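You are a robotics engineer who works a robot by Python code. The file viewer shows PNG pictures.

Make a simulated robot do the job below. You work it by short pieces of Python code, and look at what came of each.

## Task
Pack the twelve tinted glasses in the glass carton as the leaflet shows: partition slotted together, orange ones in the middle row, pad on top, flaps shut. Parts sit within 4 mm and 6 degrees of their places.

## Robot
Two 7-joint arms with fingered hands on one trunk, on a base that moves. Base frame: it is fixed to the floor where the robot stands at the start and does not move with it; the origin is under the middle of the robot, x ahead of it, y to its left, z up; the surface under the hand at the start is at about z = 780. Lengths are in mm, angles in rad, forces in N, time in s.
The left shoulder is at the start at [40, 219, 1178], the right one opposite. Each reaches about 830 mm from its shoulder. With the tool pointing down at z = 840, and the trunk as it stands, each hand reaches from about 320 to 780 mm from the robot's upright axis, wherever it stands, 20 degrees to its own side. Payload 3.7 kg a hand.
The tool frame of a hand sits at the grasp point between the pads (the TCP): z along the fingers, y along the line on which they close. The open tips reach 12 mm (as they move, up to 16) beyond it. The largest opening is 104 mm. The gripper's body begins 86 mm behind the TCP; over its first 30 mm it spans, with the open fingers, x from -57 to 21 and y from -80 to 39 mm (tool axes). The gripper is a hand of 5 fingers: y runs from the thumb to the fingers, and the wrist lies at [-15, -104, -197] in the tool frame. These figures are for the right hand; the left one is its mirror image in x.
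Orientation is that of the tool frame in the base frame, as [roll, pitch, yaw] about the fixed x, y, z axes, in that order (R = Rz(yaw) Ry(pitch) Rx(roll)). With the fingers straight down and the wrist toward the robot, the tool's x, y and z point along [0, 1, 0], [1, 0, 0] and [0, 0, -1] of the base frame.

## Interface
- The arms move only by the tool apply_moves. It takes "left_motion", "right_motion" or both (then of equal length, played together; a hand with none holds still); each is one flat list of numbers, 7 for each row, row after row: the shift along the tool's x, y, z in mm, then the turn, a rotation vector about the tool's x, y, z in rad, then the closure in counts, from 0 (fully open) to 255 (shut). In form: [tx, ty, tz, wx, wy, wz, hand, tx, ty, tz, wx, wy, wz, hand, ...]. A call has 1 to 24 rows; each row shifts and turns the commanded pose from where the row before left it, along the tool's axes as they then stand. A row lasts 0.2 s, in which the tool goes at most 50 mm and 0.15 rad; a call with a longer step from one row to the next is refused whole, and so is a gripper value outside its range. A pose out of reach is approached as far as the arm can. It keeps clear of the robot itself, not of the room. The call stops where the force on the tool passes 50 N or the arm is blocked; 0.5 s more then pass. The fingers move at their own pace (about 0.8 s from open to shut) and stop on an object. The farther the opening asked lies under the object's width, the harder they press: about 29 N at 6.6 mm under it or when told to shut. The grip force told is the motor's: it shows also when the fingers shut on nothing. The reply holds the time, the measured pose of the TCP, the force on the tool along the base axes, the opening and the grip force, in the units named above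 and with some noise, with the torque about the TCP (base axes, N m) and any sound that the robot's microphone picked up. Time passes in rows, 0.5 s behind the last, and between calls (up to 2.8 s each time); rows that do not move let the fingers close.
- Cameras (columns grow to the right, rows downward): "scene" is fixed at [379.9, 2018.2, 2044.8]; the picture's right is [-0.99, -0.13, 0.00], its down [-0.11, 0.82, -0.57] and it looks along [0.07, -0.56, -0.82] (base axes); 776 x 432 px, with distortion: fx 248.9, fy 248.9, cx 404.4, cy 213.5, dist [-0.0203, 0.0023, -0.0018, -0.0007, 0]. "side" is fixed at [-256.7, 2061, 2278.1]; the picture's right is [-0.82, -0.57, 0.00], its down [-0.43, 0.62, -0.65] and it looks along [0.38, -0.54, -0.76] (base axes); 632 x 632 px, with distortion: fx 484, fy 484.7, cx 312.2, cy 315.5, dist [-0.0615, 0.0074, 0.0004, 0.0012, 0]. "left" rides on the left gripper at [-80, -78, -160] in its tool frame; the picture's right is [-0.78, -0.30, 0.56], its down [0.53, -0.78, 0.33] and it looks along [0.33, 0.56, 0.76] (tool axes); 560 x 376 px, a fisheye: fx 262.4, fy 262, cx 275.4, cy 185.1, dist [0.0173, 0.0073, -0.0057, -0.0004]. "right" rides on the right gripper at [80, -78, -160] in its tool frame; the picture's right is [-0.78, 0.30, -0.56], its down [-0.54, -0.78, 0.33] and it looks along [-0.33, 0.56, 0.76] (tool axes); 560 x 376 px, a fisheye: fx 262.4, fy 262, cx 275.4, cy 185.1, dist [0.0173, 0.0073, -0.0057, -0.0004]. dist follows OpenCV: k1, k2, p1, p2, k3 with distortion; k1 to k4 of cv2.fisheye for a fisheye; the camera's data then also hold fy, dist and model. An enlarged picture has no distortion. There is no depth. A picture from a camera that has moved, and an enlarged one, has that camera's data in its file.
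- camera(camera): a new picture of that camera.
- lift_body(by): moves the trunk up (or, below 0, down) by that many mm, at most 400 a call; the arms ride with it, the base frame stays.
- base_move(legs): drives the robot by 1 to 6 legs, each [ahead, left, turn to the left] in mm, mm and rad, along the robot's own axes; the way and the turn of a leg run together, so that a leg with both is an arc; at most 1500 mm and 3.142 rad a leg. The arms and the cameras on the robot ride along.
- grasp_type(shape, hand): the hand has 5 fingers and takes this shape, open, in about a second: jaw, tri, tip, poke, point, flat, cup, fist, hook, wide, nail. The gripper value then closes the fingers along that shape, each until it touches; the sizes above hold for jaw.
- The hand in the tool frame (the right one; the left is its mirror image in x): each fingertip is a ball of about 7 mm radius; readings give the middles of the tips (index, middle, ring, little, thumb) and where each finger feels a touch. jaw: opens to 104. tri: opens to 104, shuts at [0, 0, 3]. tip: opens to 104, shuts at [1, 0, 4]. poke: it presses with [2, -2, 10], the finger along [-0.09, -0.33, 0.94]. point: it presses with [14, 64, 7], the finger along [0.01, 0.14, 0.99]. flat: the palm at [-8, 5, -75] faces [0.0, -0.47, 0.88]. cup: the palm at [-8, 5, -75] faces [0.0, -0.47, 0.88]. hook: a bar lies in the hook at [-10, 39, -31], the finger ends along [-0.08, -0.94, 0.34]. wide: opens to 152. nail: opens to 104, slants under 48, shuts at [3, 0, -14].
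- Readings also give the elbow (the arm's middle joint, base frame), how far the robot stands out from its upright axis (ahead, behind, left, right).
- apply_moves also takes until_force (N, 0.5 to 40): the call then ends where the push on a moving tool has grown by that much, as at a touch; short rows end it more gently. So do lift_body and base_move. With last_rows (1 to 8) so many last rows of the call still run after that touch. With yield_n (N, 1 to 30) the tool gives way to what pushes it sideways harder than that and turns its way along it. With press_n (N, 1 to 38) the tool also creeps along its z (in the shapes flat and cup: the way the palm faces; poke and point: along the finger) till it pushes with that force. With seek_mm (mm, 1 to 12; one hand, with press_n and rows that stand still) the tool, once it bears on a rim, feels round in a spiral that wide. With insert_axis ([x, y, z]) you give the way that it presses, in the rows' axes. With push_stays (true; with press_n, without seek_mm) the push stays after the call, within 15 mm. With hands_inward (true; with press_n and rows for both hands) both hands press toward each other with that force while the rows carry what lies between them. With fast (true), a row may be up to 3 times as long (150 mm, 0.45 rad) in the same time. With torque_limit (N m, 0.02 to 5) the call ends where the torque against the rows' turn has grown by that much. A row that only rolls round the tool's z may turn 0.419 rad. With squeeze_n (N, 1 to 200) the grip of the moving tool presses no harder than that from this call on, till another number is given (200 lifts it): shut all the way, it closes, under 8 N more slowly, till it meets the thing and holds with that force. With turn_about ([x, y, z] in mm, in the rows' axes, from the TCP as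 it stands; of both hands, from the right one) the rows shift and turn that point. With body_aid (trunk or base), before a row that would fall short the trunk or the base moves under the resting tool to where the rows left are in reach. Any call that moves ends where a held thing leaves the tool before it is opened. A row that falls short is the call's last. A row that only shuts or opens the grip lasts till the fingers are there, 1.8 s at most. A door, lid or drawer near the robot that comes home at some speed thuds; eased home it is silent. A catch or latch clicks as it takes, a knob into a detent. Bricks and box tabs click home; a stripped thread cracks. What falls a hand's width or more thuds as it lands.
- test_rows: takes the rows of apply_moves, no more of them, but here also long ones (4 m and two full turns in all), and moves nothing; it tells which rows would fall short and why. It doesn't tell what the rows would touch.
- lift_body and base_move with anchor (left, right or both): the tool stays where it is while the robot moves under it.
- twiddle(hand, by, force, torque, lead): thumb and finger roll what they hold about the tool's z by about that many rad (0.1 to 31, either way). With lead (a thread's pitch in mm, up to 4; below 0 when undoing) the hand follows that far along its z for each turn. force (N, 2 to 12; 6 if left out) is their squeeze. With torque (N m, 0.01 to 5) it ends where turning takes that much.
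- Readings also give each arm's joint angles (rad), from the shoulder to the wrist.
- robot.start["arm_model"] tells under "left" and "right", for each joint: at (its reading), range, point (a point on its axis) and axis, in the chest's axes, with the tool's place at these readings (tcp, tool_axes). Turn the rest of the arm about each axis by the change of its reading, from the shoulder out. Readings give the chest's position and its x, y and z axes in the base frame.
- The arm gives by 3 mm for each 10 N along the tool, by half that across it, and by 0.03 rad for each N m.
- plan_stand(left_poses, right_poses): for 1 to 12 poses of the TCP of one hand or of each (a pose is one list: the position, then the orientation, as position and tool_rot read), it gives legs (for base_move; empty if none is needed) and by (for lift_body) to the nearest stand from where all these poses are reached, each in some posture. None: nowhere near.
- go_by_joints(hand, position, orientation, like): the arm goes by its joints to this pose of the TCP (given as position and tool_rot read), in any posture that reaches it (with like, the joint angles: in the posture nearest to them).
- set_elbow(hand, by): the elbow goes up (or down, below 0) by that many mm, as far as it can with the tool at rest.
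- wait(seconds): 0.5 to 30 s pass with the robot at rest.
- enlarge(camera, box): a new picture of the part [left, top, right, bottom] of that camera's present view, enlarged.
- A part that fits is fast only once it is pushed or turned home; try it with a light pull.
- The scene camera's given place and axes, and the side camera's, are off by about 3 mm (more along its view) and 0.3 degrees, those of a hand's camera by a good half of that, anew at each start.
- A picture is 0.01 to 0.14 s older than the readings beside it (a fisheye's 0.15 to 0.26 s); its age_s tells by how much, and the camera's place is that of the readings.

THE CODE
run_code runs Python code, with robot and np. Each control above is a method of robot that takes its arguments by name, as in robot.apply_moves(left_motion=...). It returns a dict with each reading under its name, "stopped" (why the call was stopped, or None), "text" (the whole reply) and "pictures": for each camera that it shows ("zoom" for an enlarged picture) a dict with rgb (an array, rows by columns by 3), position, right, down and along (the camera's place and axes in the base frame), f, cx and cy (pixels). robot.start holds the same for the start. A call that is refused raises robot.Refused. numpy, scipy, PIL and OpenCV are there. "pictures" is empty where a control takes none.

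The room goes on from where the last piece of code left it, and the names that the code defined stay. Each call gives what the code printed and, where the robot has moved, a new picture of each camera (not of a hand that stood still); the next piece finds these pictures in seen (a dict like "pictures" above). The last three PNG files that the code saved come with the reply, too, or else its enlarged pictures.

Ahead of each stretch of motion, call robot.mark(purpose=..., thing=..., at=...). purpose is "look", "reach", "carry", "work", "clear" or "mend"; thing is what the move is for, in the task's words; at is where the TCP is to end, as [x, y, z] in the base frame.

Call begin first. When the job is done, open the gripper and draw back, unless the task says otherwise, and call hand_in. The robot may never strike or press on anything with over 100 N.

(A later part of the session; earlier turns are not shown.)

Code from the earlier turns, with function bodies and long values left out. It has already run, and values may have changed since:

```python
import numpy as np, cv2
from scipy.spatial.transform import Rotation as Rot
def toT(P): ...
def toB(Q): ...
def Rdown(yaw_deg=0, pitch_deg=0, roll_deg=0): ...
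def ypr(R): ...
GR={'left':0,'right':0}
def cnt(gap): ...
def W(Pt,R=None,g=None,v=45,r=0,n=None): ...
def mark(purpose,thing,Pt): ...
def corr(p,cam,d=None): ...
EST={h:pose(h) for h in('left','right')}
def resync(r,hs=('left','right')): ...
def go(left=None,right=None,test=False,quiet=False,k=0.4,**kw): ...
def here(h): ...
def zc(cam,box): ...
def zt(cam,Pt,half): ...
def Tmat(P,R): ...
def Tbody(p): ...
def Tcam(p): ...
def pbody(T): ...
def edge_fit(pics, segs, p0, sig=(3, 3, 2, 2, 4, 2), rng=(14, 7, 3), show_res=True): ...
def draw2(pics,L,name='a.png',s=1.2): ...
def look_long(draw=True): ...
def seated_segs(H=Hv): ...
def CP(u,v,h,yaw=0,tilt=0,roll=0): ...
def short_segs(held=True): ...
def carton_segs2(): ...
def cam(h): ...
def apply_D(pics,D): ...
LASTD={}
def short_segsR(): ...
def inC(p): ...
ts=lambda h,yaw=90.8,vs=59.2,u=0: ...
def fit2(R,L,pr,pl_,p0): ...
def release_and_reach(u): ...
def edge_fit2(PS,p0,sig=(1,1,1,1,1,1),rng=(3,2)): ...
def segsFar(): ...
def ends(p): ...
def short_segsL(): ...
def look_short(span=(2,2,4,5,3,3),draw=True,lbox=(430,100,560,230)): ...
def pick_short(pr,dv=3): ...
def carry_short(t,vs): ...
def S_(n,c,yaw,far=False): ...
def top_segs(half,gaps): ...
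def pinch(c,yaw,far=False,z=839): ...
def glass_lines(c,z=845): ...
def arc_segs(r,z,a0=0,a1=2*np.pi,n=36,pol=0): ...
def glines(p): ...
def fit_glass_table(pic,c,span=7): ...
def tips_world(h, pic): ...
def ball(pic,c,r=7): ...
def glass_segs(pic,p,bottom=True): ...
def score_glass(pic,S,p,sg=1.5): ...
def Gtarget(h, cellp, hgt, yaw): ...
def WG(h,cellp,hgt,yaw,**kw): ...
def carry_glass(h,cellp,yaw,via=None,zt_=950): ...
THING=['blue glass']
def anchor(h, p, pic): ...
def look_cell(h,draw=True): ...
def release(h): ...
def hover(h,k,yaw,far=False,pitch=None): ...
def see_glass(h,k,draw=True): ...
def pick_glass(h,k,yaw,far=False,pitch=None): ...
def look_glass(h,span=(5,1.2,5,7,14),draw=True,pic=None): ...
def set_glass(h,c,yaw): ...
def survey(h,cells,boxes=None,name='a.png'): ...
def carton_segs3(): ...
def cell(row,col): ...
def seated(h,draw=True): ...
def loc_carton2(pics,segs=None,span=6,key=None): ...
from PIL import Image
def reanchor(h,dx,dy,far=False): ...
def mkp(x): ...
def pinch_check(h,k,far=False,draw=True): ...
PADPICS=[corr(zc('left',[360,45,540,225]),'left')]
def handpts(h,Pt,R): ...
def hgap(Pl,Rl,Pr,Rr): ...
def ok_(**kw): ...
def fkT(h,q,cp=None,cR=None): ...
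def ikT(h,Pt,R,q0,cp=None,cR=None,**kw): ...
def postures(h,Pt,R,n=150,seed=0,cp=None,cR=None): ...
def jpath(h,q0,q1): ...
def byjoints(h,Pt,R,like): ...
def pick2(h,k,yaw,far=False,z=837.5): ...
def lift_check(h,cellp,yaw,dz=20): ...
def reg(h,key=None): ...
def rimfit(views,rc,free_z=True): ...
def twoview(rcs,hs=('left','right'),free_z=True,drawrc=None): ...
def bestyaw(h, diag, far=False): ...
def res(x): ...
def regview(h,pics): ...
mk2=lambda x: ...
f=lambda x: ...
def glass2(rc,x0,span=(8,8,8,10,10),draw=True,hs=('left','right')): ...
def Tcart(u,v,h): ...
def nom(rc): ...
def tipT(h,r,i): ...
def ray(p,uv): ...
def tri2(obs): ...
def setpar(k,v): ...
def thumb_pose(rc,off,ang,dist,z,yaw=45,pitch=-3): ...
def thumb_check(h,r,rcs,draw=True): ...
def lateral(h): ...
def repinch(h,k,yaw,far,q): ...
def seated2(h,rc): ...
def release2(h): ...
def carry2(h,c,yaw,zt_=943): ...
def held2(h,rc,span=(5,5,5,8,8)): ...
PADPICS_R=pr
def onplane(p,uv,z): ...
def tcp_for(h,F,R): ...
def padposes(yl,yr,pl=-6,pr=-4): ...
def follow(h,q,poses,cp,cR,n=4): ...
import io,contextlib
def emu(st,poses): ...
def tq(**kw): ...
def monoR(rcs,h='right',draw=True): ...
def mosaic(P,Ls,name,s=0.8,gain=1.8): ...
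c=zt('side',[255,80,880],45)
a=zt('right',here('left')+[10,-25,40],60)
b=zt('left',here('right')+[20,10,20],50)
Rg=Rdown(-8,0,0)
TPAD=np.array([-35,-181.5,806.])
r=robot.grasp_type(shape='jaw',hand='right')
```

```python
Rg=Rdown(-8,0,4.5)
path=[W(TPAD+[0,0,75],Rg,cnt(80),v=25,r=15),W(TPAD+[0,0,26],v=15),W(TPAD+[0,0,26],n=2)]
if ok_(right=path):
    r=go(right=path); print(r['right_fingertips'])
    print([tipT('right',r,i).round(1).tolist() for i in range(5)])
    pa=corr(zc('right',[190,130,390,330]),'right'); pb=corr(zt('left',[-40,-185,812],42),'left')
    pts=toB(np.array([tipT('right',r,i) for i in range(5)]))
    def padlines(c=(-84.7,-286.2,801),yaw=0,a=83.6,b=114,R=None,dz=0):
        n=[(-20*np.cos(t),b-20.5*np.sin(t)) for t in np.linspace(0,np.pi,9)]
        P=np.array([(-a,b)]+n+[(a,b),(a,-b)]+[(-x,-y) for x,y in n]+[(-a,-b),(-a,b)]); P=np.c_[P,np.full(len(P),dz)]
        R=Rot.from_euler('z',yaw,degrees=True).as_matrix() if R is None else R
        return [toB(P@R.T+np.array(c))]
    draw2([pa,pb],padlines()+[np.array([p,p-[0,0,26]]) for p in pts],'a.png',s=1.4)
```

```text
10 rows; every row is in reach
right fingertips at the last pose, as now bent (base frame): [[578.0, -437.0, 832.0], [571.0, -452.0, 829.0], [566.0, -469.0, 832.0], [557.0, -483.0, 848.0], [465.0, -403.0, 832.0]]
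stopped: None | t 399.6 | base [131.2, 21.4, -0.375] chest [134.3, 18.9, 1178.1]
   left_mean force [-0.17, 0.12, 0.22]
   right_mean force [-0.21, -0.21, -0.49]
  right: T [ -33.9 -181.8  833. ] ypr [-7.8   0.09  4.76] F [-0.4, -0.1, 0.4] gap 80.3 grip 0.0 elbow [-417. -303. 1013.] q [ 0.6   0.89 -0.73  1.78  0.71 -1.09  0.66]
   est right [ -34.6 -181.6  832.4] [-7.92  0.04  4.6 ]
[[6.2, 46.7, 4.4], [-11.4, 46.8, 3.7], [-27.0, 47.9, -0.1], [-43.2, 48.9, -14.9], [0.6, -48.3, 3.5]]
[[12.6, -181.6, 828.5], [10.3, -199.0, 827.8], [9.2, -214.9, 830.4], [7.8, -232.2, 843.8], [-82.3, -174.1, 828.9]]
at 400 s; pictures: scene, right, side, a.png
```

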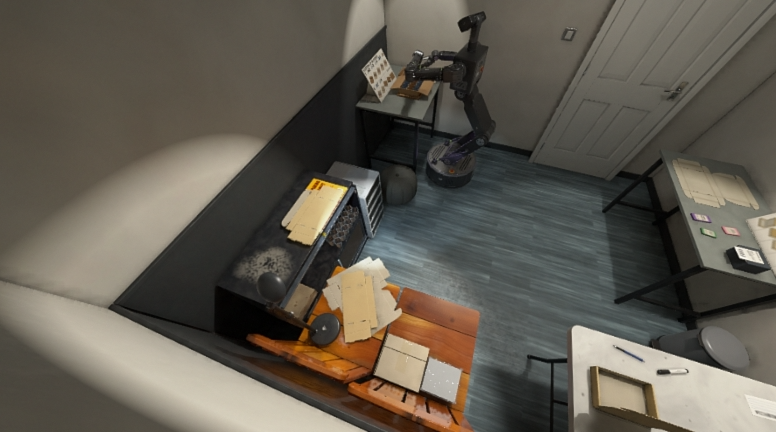

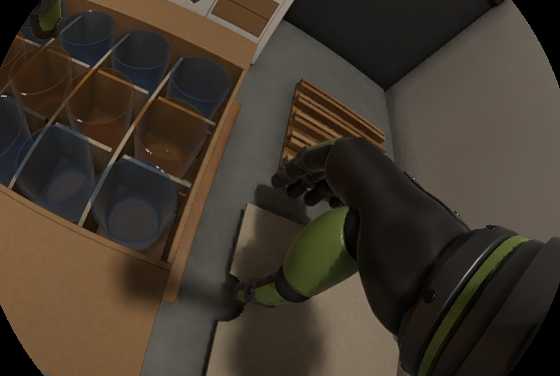

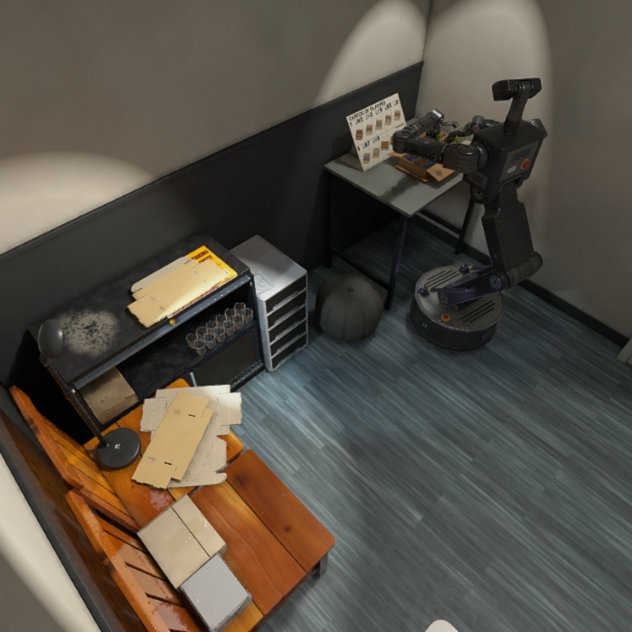

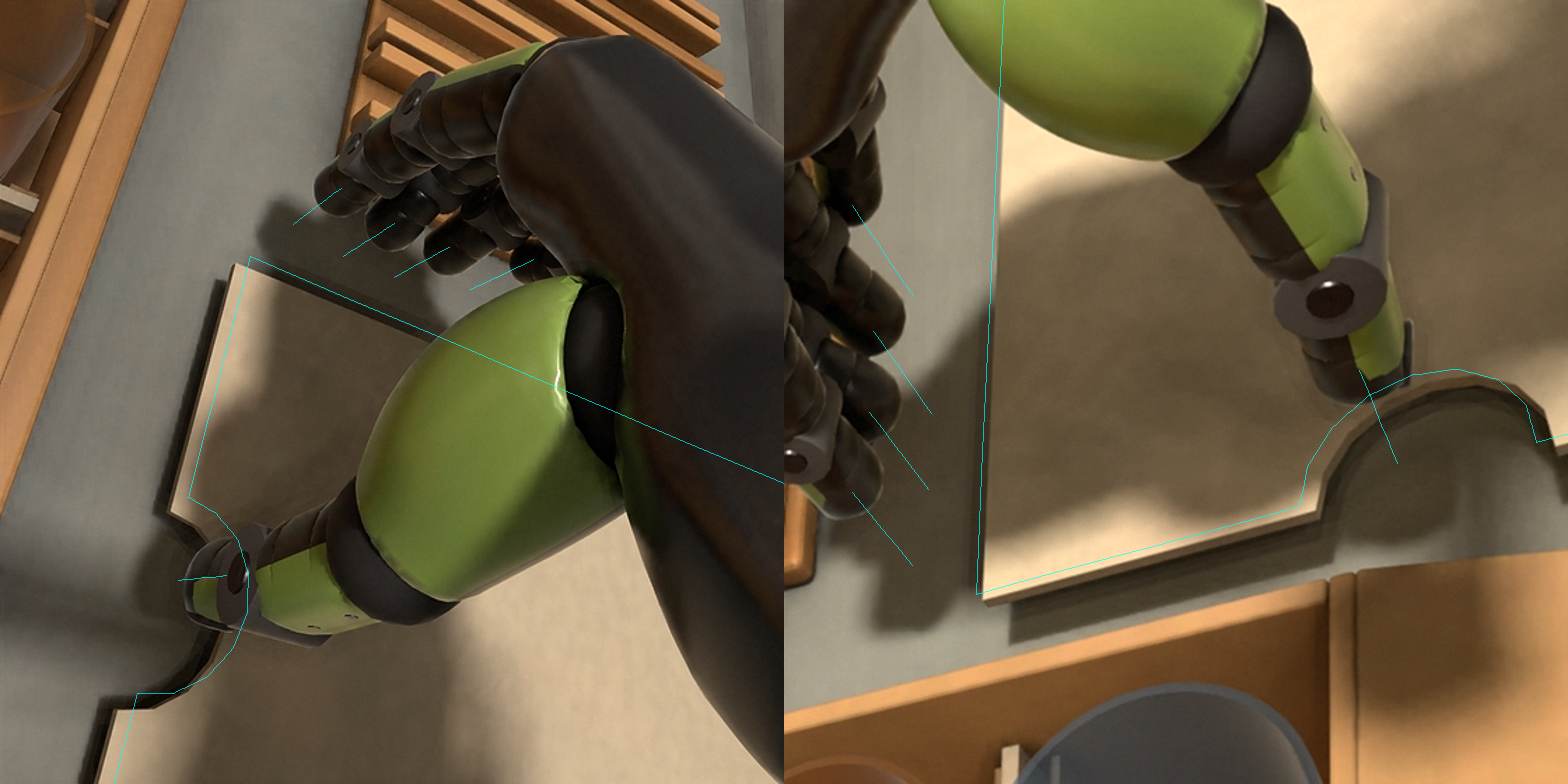

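```python
pa2=regview('right',[pa])[0]; DR=LASTD['right'].copy(); pb2=regview('left',[pb])[0]
k=1/1.4; B=lambda x,y:np.array([x-784,y])*k; A_=lambda x,y:np.array([x,y])*k
for n,a,b in [('corner',A_(235,264),B(984,599)),('notch far',A_(171,511),B(1317,509)),('index',A_(337,193),B(852,487)),('middle',A_(391,226),B(872,408)),('ring',A_(447,252),B(875,326)),('thumb',A_(215,578),B(1347,367))]:
    print(n,*[np.round(x,1) for x in tri2([(pa2,a),(pb2,b)])])
for z_ in(798,800,802):
    print(z_,[onplane(pa2,uv,z_)[:2].round(1) for uv in(A_(235,264),A_(171,511),A_(114,709),A_(430,340))],[onplane(pb2,uv,z_)[:2].round(1) for uv in(B(984,599),B(1317,509),B(1555,447),B(1005,105))])
```

```text
carton seen off by [-0.19  1.08 -1.47 -0.09 -0.02 -0.02] score 685
carton seen off by [-1.55  0.53  2.62 -0.1  -0.01 -0.01] score 425
corner [  -1.3 -171.5  797.6] [0.6 0.6]
notch far [ -66.6 -171.7  798.1] [0.7 0.7]
index [  15.4 -184.6  824.2] [0.2 0.2]
middle [  13.3 -202.4  823.1] [0.3 0.3]
ring [  13.8 -221.4  822.8] [0.2 0.2]
thumb [ -81.4 -172.1  831.9] [1.7 1.7]
798 [array([  -2.2, -171.2]), array([ -67.3, -171.8]), array([-107.7, -170.9]), array([  -0.4, -235.9])] [array([  -0.9, -171.4]), array([ -65.9, -171.6]), array([-105.6, -171.3]), array([-2.000e-01, -2.898e+02])]
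800 [array([  -3.2, -170.6]), array([ -67.6, -171.1]), array([-107.7, -170.3]), array([  -1.4, -234.6])] [array([  -1.9, -169.9]), array([ -66.5, -170.2]), array([-105.9, -169.9]), array([  -1.2, -287.6])]
802 [array([  -4.2, -169.9]), array([ -68. , -170.5]), array([-107.7, -169.6]), array([  -2.4, -233.3])] [array([  -2.8, -168.5]), array([ -67. , -168.7]), array([-106.2, -168.4]), array([  -2.2, -285.4])]
at 400 s; pictures: 1270_zoom.png, 1272_zoom.png, 1273_zoom.png
```

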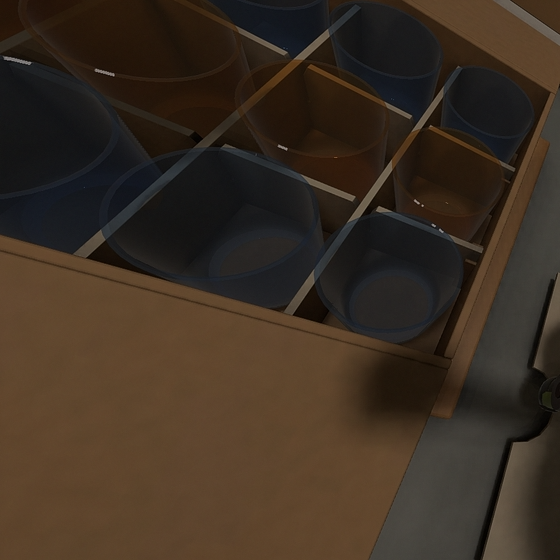

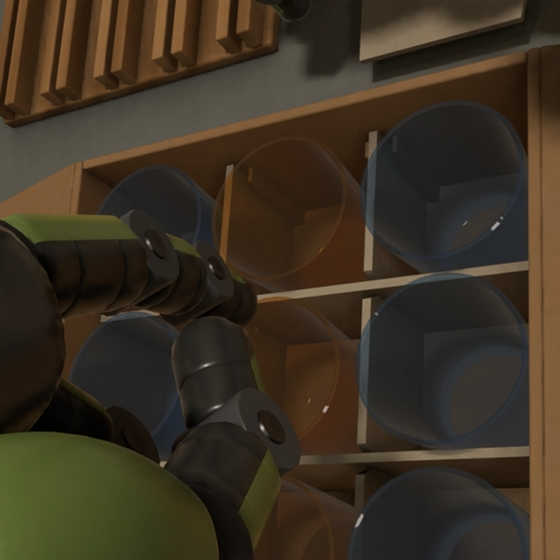

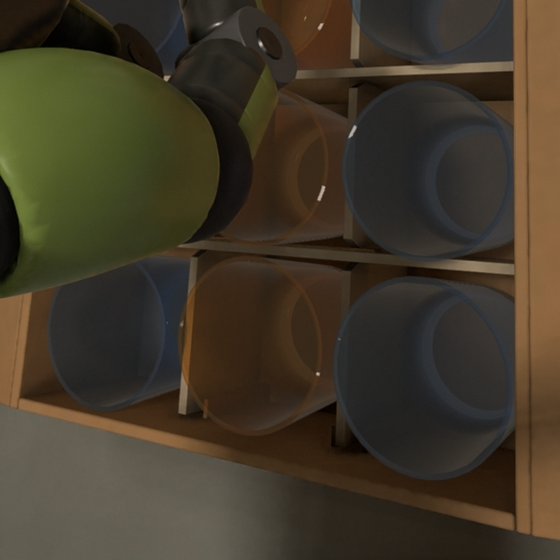

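```python
tp=np.array([-34.8,-180.4,800.2])
r=go(right=[W(tp+[0,0,12],v=10),W(tp,v=4),W(tp,n=2)],until_force=2.5)
print([tipT('right',r,i).round(1).tolist() for i in range(5)], r.get('right_touch'))
pa=corr(zc('right',[200,140,370,310]),'right'); pb=corr(zt('left',[-40,-185,803],42),'left')
draw2([pa,pb],[],'a.png',s=1.4)
```

```text
stopped: None | t 401.6 | base [131.2, 21.4, -0.375] chest [134.2, 18.9, 1178.1]
   left_mean force [-0.26, 0.05, 0.09]
   right_mean force [0.14, 0.36, 0.13]
  right: T [ -34.7 -181.4  802. ] ypr [-7.8   0.09  4.76] F [0.5, 0.2, 0.6] gap 80.2 grip 0.0 elbow [-420. -297. 1001.] q [ 0.55  0.86 -0.75  1.73  0.67 -1.01  0.66]
   est right [ -34.8 -180.8  800.9] [-7.87  0.06  4.66]
[[12.4, -180.7, 797.1], [10.1, -198.2, 796.4], [9.0, -214.0, 798.9], [7.6, -231.3, 812.3], [-82.5, -173.3, 797.4]] None
at 402 s; pictures: scene, right, side, a.png
```

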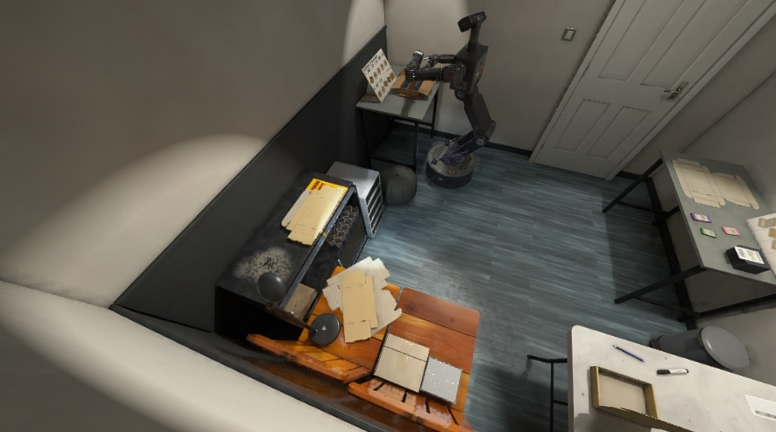

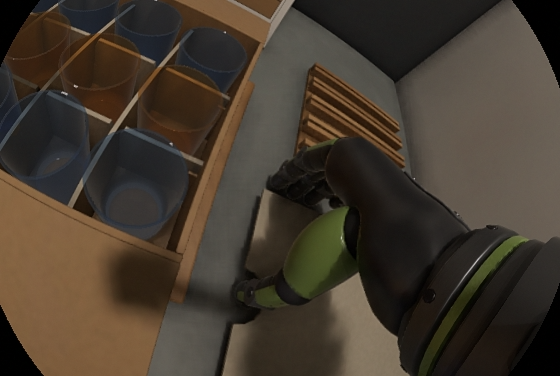

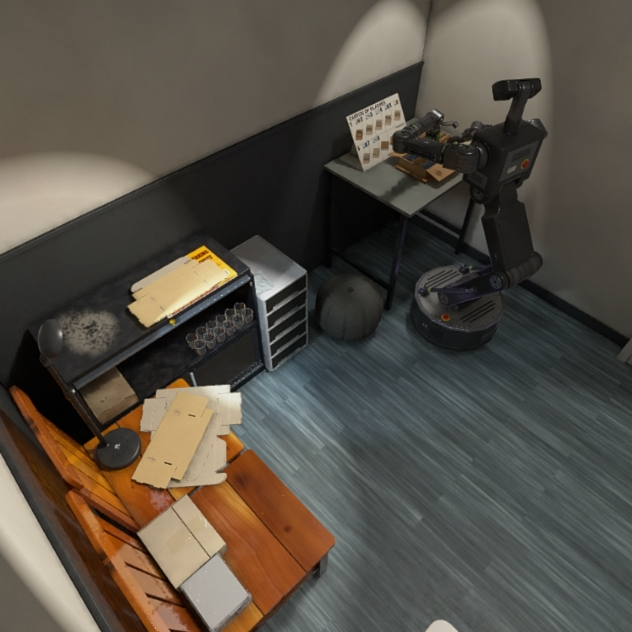

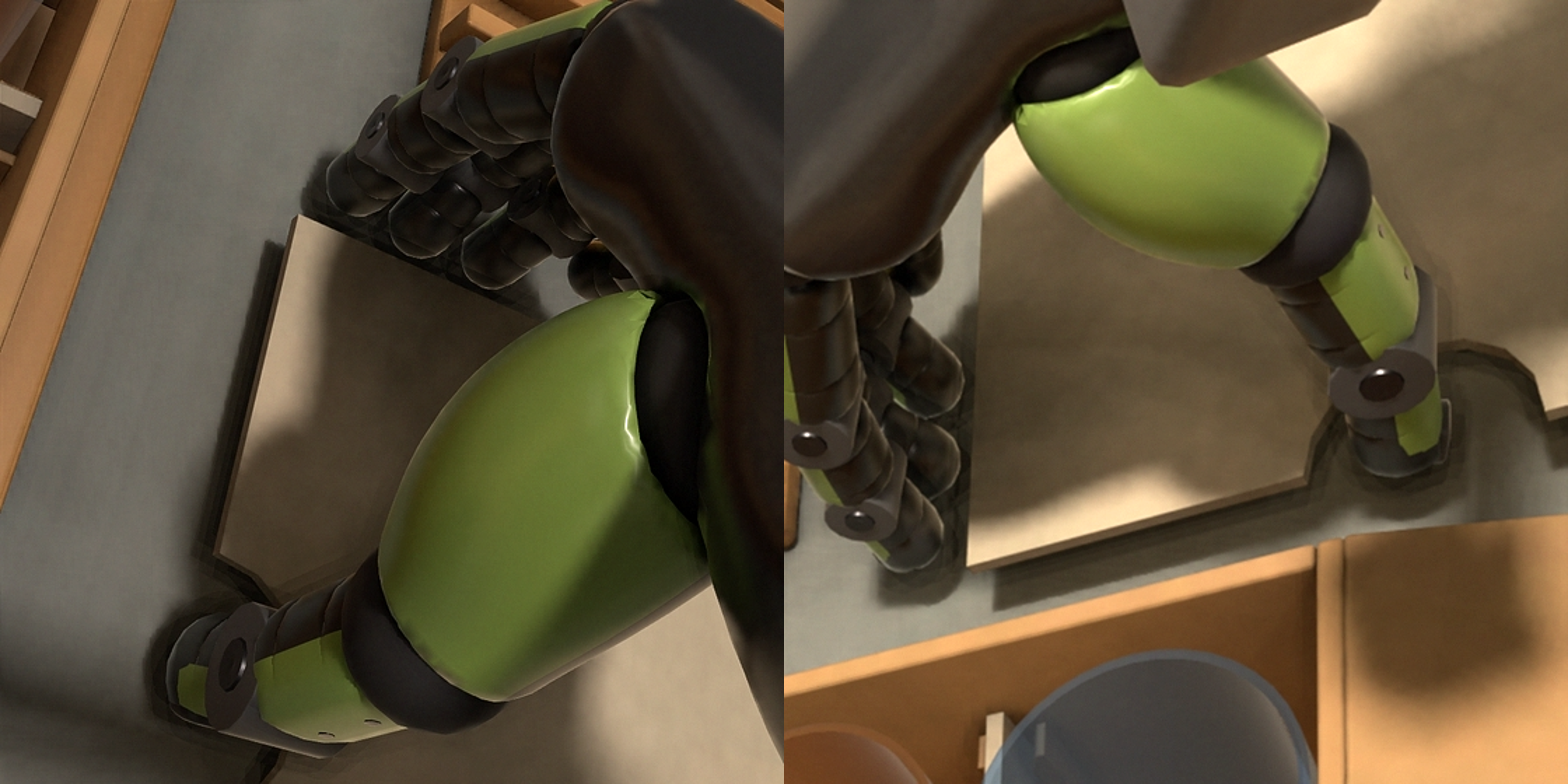

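```python
t=here('right')
r=go(right=[W(t,g=cnt(55),n=3),W(t,n=3)],squeeze_n=8)
print(r['right_fingertips'])
pa=corr(zc('right',[200,140,370,310]),'right'); pb=corr(zt('left',[-40,-185,803],42),'left')
draw2([pa,pb],[],'a.png',s=1.4)
```

```text
stopped: None | t 403.6 | base [131.2, 21.4, -0.375] chest [134.3, 18.9, 1178.1]
   left_mean force [-0.18, -0.03, 0.12]
   right_mean force [-0.06, -0.02, -0.19]
   right_touch [[6.0, 33.0, 4.2], [-10.9, 33.4, 3.9], [-28.0, 34.9, 0.2], None, [1.6, -31.5, 2.7]]
  right: T [ -34.6 -181.6  802.2] ypr [-7.8   0.09  4.76] F [-0.6, -0.5, -1.0] gap 61.4 grip 7.7 elbow [-420. -297. 1001.] q [ 0.55  0.86 -0.75  1.73  0.67 -1.01  0.66]
   est right [ -34.7 -181.1  801.4] [-7.84  0.07  4.7 ]
[[6.0, 37.5, 3.9], [-11.2, 38.4, 3.8], [-27.8, 40.9, 0.0], [-42.7, 36.4, -11.6], [1.1, -38.1, 2.6]]
at 404 s; pictures: scene, right, side, a.png
```

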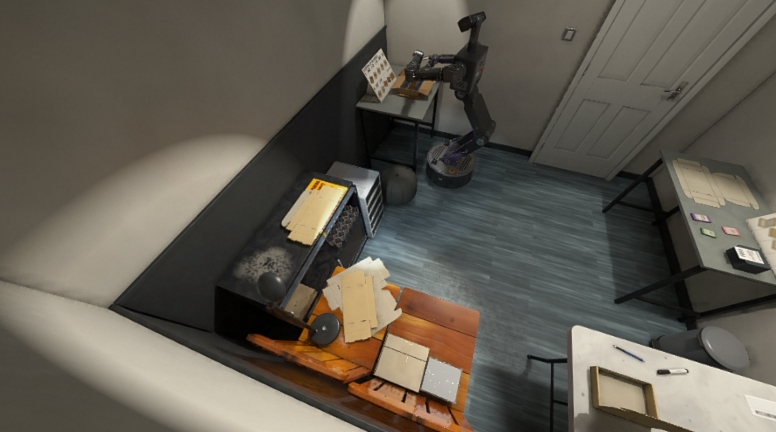

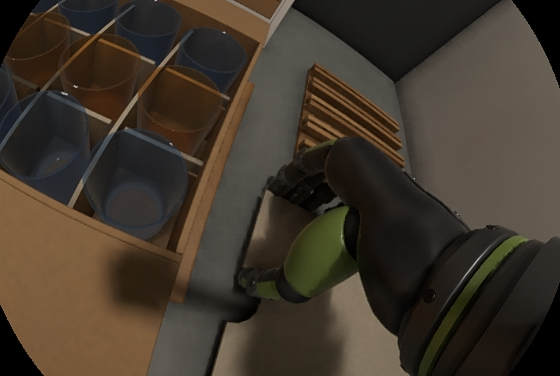

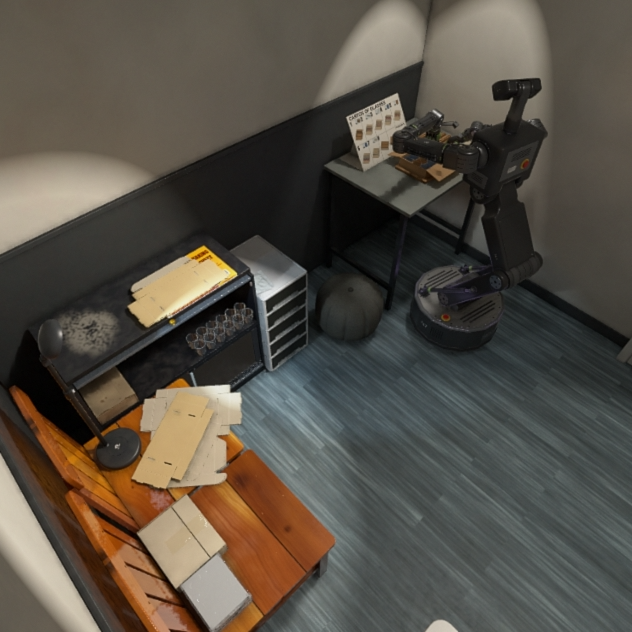

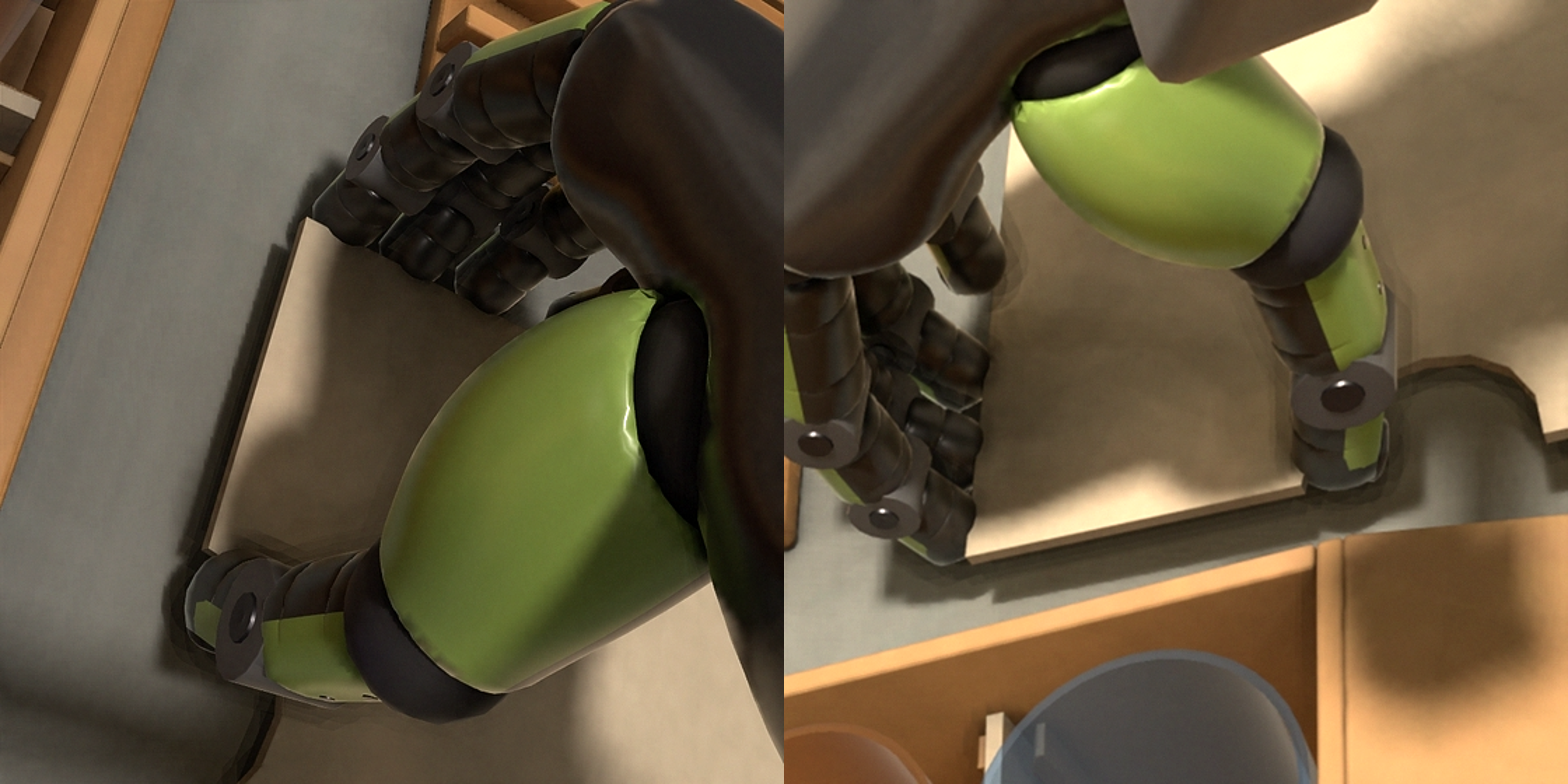

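```python
t=here('right'); mark('carry','pad',[56,104,868])
r=go(right=[W(t,n=2),W(t+[0,0,12],v=4),W(t+[0,0,12],n=3)],squeeze_n=16)
print(r['right_fingertips'],r['right_torque'])
pa=corr(zc('right',[200,140,370,310]),'right'); pb=corr(zc('left',[285,0,445,160]),'left')
draw2([pa,pb],[],'a.png',s=1.4)
```

```text
stopped: None | t 405.3 | base [131.2, 21.4, -0.375] chest [134.3, 18.9, 1178.1]
   left_mean force [0.11, -0.05, 0.41]
   right_mean force [-0.21, -0.05, -0.13]
   right_touch [[6.3, 33.4, 4.1], [-11.2, 33.7, 4.1], [-27.3, 34.8, 1.2], None, [1.1, -32.1, 3.6]]
  right: T [ -33.7 -180.9  814.2] ypr [-7.91  0.09  4.7 ] F [0.1, -1.0, 0.4] gap 59.3 grip 15.4 elbow [-419. -300. 1004.] q [ 0.56  0.87 -0.74  1.75  0.68 -1.04  0.66]
   est right [ -34.3 -181.   813.7] [-7.87  0.08  4.7 ]
[[6.2, 37.2, 4.2], [-11.2, 38.4, 3.8], [-26.8, 40.0, 0.2], [-41.9, 34.6, -12.3], [1.1, -37.4, 2.3]] [0.0, -0.01, -0.02]
at 405 s; pictures: scene, right, side, a.png
```

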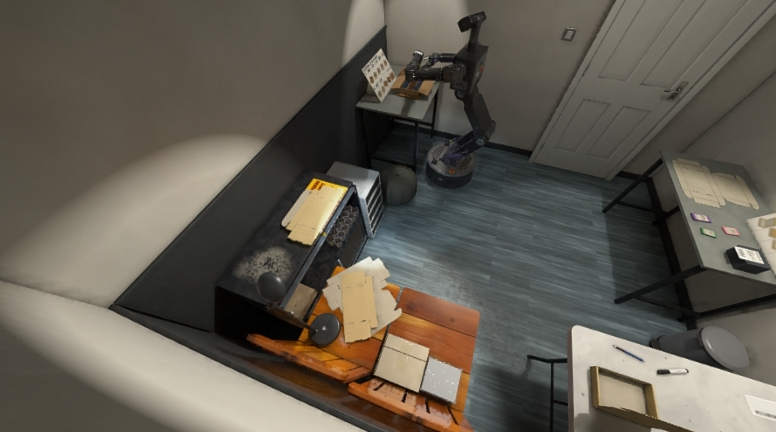

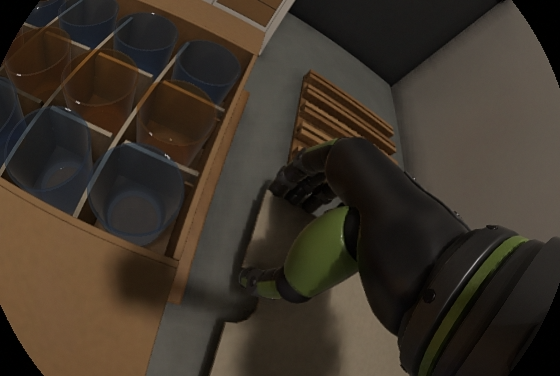

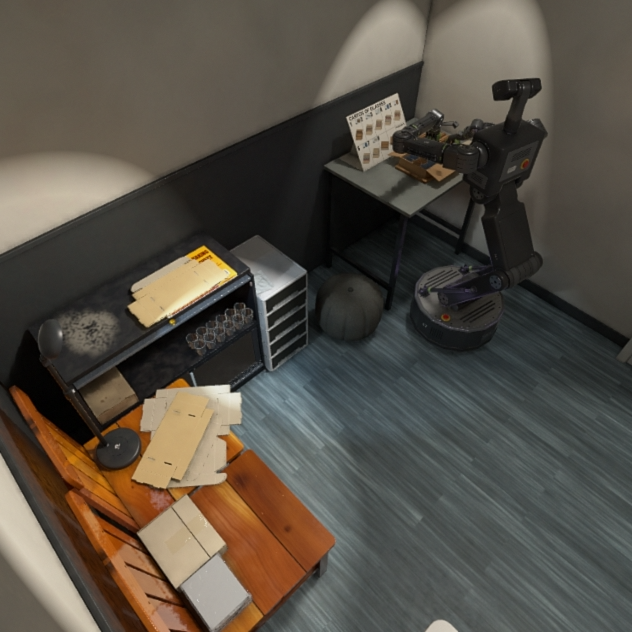

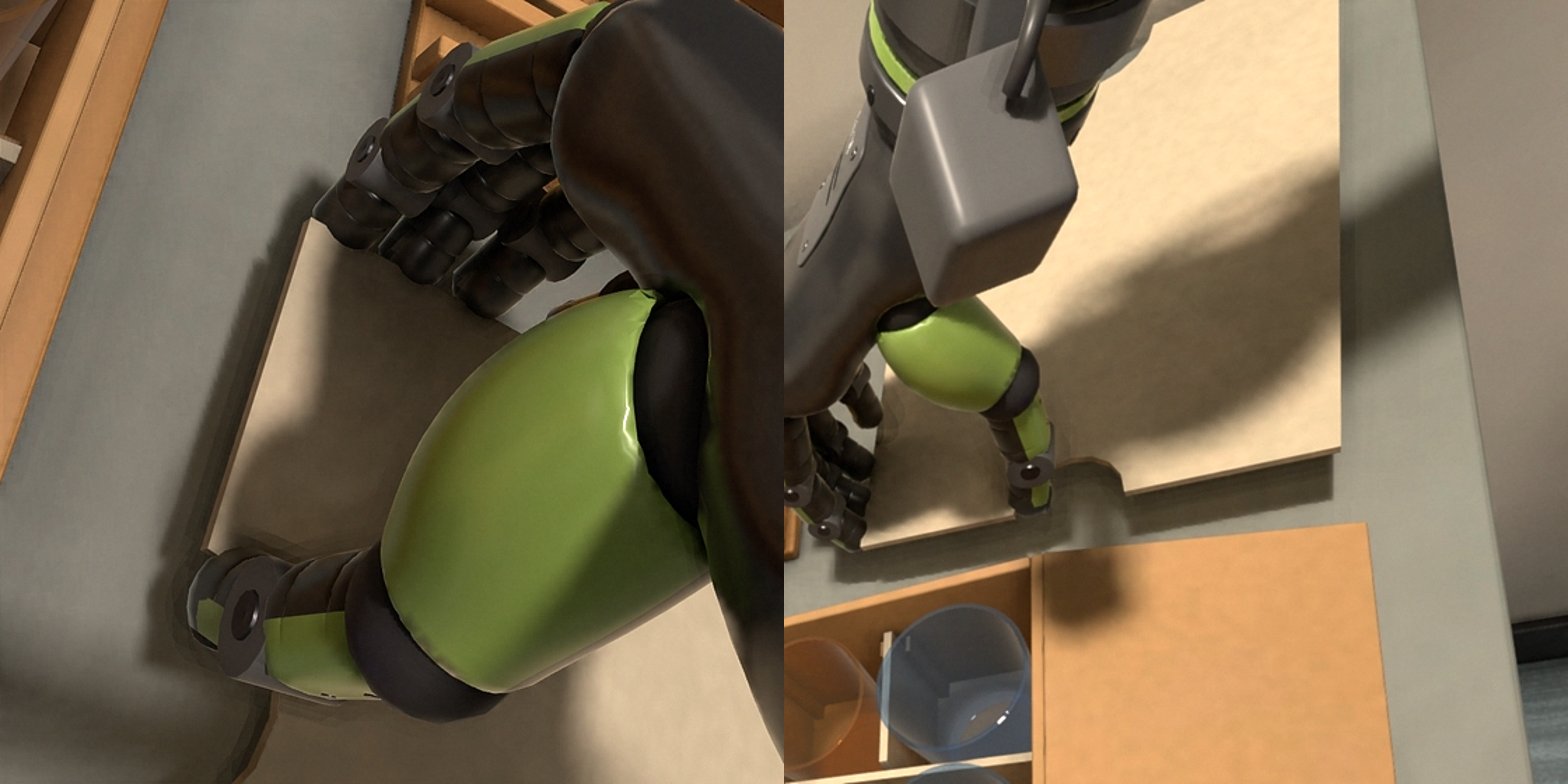

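```python
PA,PB=84.2,114.3
def pad_outline(a=None,b=None):
    a=a or PA; b=b or PB
    n=[(-20*np.cos(t),b-20.3*np.sin(t)) for t in np.linspace(0,np.pi,9)]
    return np.array([(-a,b)]+n+[(a,b),(a,-b)]+[(-x,-y) for x,y in n]+[(-a,-b),(-a,b)])
def pad_segs(which=None):
    P=pad_outline(); S=[((*P[i],0),(*P[i+1],0),-1) for i in range(len(P)-1)]
    return S
def plines(p):
    T=Tbody(p); P=pad_outline(); return [np.c_[P,np.zeros(len(P))]@T[:3,:3].T+T[:3,3]]
raw_r=[zc('right',[190,170,330,310]),zc('right',[190,240,326,376]),zc('right',[290,236,430,376])]; raw_l=[zc('left',[295,20,445,120]),zc('left',[345,0,445,100])]
VR=regview('right',raw_r); DRr=LASTD['right'].copy(); VL=regview('left',raw_l)
p0=np.array([-90,-282,811.5,-3,0,0.])
mosaic(VR+VL,plines(p0),'a.png',s=0.9,gain=1.8)
```

```text
carton seen off by [-0.66  0.88 -1.32 -0.09 -0.01 -0.02] score 673
carton seen off by [-1.47  0.44  2.43 -0.09 -0.02 -0.  ] score 432
at 405 s; pictures: a.png
```

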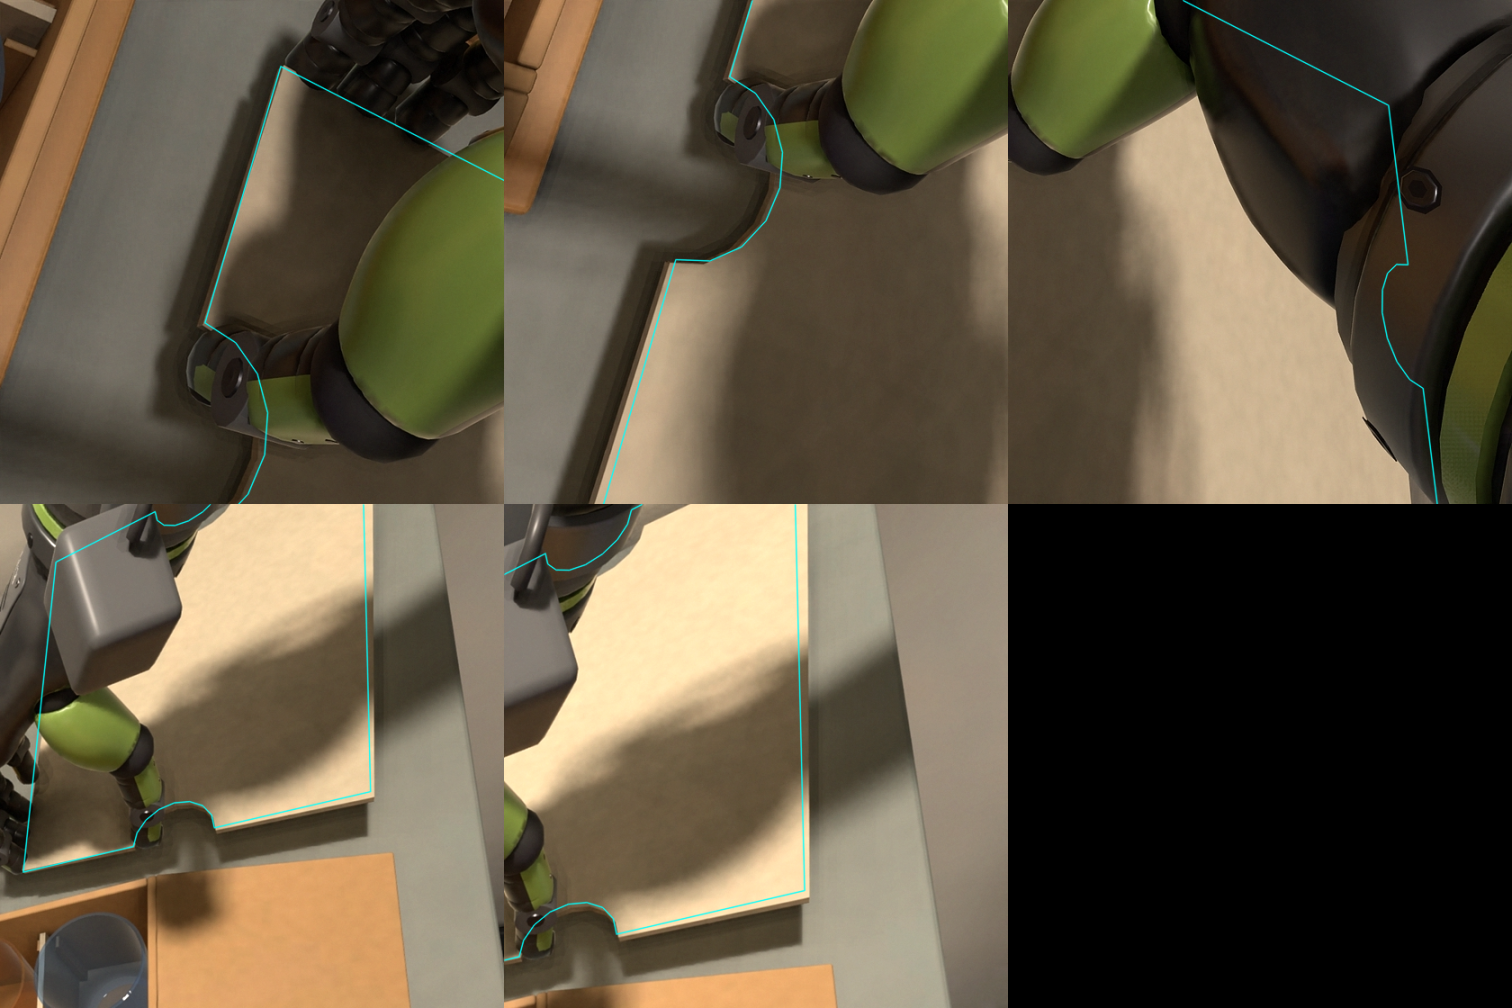

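```python
def pad_segs(pol=1,idx=None):
    P=pad_outline(); S=[((*P[i],0),(*P[i+1],0),pol) for i in range(len(P)-1)]
    return S if idx is None else [S[i] for i in idx]
# size from the resting pad (two registered views)
rest=[PADPICS_R[0],PADPICS_R[1],PADPICS[3]]
for pol in(1,-1):
    q=edge_fit(rest,pad_segs(pol),np.array([-84.7,-286,799.5,0,0,0.]),sig=(5,5,3,2,.1,.1),rng=(10,5,3,2))
```

```text
edge fit [-8.5640e+01 -2.8593e+02  7.9813e+02  5.9000e-01  4.0000e-02 -4.0000e-02] sd [0.06 0.09 0.3  0.04 0.09 0.09] n 151 inl 121
edge fit [-8.4680e+01 -2.8682e+02  7.9990e+02  4.0000e-01 -6.0000e-02  5.0000e-02] sd [0.04 0.04 0.13 0.02 0.09 0.05] n 353 inl 291
at 405 s; pictures: none, as the robot has not moved
```

```python
best=[]
for a_ in(83.5,84,84.5,85):
    for b_ in(113.5,114.5):
        PA,PB=a_,b_; b=io.StringIO()
        with contextlib.redirect_stdout(b): q=edge_fit(rest,pad_segs(-1),np.array([-84.7,-286.5,799.5,0.4,0,0.]),sig=(5,5,3,2,.1,.1),rng=(6,3,2))
        print(a_,b_,q.round(1),b.getvalue().split('n ')[-1].strip())
PA,PB=84.3,114.3
q=edge_fit([VR[0],VR[1]]+VL,pad_segs(-1),np.array([-91,-281.5,811,-4.2,0,0.]),sig=(3,3,3,2,2,3),rng=(10,5,3,2))
mosaic([VR[0],VR[1]]+VL,plines(q),'a.png',s=0.9,gain=1.8); print(np.round(q,2))
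```

```text
83.5 113.5 [-8.480e+01 -2.859e+02  8.022e+02  4.000e-01  0.000e+00  1.000e-01] 363 inl 288
83.5 114.5 [-8.470e+01 -2.864e+02  8.018e+02  7.000e-01  0.000e+00  6.000e-01] 382 inl 301
84 113.5 [-8.530e+01 -2.858e+02  8.022e+02  3.000e-01  1.000e-01  0.000e+00] 368 inl 298
84 114.5 [-8.450e+01 -2.869e+02  8.000e+02  5.000e-01 -1.000e-01  3.000e-01] 372 inl 303
84.5 113.5 [-8.520e+01 -2.860e+02  8.007e+02  2.000e-01 -0.000e+00 -3.000e-01] 354 inl 302
84.5 114.5 [-8.510e+01 -2.869e+02  8.001e+02  4.000e-01  1.000e-01  2.000e-01] 362 inl 313
85 113.5 [-8.500e+01 -2.860e+02  7.987e+02  3.000e-01 -0.000e+00 -1.000e-01] 320 inl 298
85 114.5 [-8.500e+01 -2.871e+02  7.988e+02  3.000e-01  0.000e+00 -2.000e-01] 358 inl 339
edge fit [-9.3090e+01 -2.8114e+02  8.0969e+02 -3.8600e+00 -7.6000e-01  5.2000e-01] sd [0.03 0.07 0.12 0.03 0.07 0.06] n 313 inl 261
[-9.3090e+01 -2.8114e+02  8.0969e+02 -3.8600e+00 -7.6000e-01  5.2000e-01]
at 405 s; pictures: a.png
```

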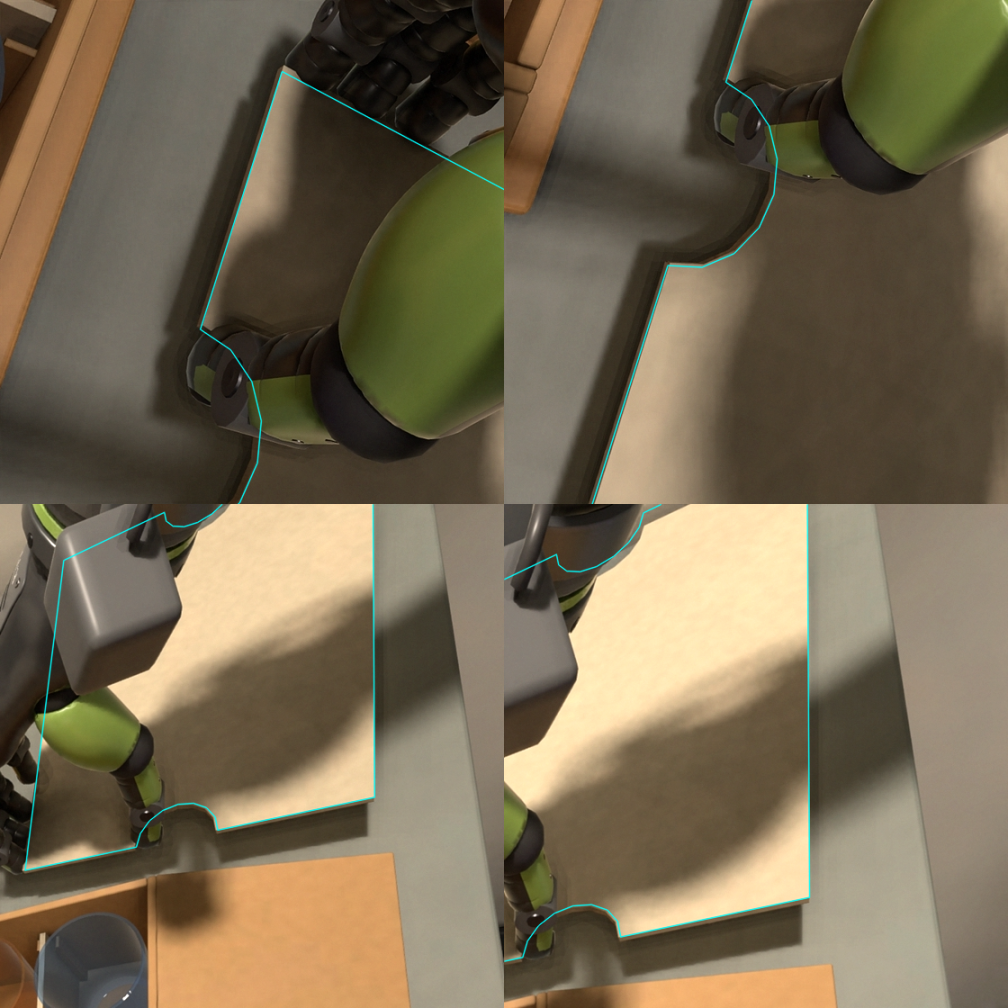

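```python
PA,PB=85.0,114.8
q=edge_fit([VR[0],VR[1]]+VL,pad_segs(-1),np.array([-92.5,-281.5,809.5,-3.9,0,0.]),sig=(3,3,3,2,2,3),rng=(8,4,3,2))
def holdpad(p,pic=None):
    global PH,PHc
    PH=np.linalg.inv(Tmat(*EST['right']))@Tbody(p)
    if pic is not None: PHc=np.linalg.inv(Tcam(pic))@Tbody(p)
def WP(p,**kw):
    T=Tbody(np.array(p,float))@np.linalg.inv(PH); return W(toT(T[:3,3]),T[:3,:3],**kw)
def padC(du,dv,hnear,tilt,roll=0,yaw=0):
    # pad pose with the top of its near edge's middle hnear over the carton floor; tilt>0 lowers the near edge, roll>0 lowers the right end
    Tc=Tbody(CP(0,0,0)); R=Rot.from_euler('ZYX',[yaw,-tilt,roll],degrees=True).as_matrix(); c=np.array([du-PA,dv,hnear])+R@np.array([PA,0,0])
    return pbody(Tc@Tmat(c,R))
holdpad(q,VR[0]); ph=padC(0.5,0,84,4.0); print(np.round(ph,1))
q1=q.copy(); q1[2]=893; q2=np.array(ph); q2[2]+=18
LW=np.array([-110,300,930.]); 
pr_=[WP(q1,v=20,r=25),WP(q2,v=32,r=20),WP(ph,v=10),WP(ph,n=2)]
pl_=[W(LW,Rdown(-62,-7),v=32)]
Tf=Tbody(ph)@np.linalg.inv(PH); print(toT(Tf[:3,3]),ypr(Tf[:3,:3]),'gap',hgap(LW,Rdown(-62,-7),toT(Tf[:3,3]),Tf[:3,:3]))
print(ok_(left=pl_,right=pr_))
```

```text
edge fit [-9.2480e+01 -2.8207e+02  8.0822e+02 -3.8800e+00 -4.4000e-01  8.6000e-01] sd [0.03 0.06 0.1  0.02 0.06 0.05] n 364 inl 305
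[ 4.500e+00  3.000e-01  8.739e+02  3.000e-01 -4.000e+00  0.000e+00]
[ 54.82535757 105.38985836 881.05680399] [-3.7   3.69  4.09] gap 63.80584995212674
18 rows; every row is in reach
left fingertips at the last pose, as now bent (base frame): [[548.0, 0.0, 922.0], [553.0, 67.0, 988.0], [566.0, 74.0, 993.0], [578.0, 76.0, 997.0], [536.0, 26.0, 952.0]]
right fingertips at the last pose, as now bent (base frame): [[703.0, -163.0, 879.0], [701.0, -180.0, 878.0], [697.0, -196.0, 881.0], [687.0, -209.0, 891.0], [631.0, -148.0, 875.0]]
True
at 405 s; pictures: scene, side
```

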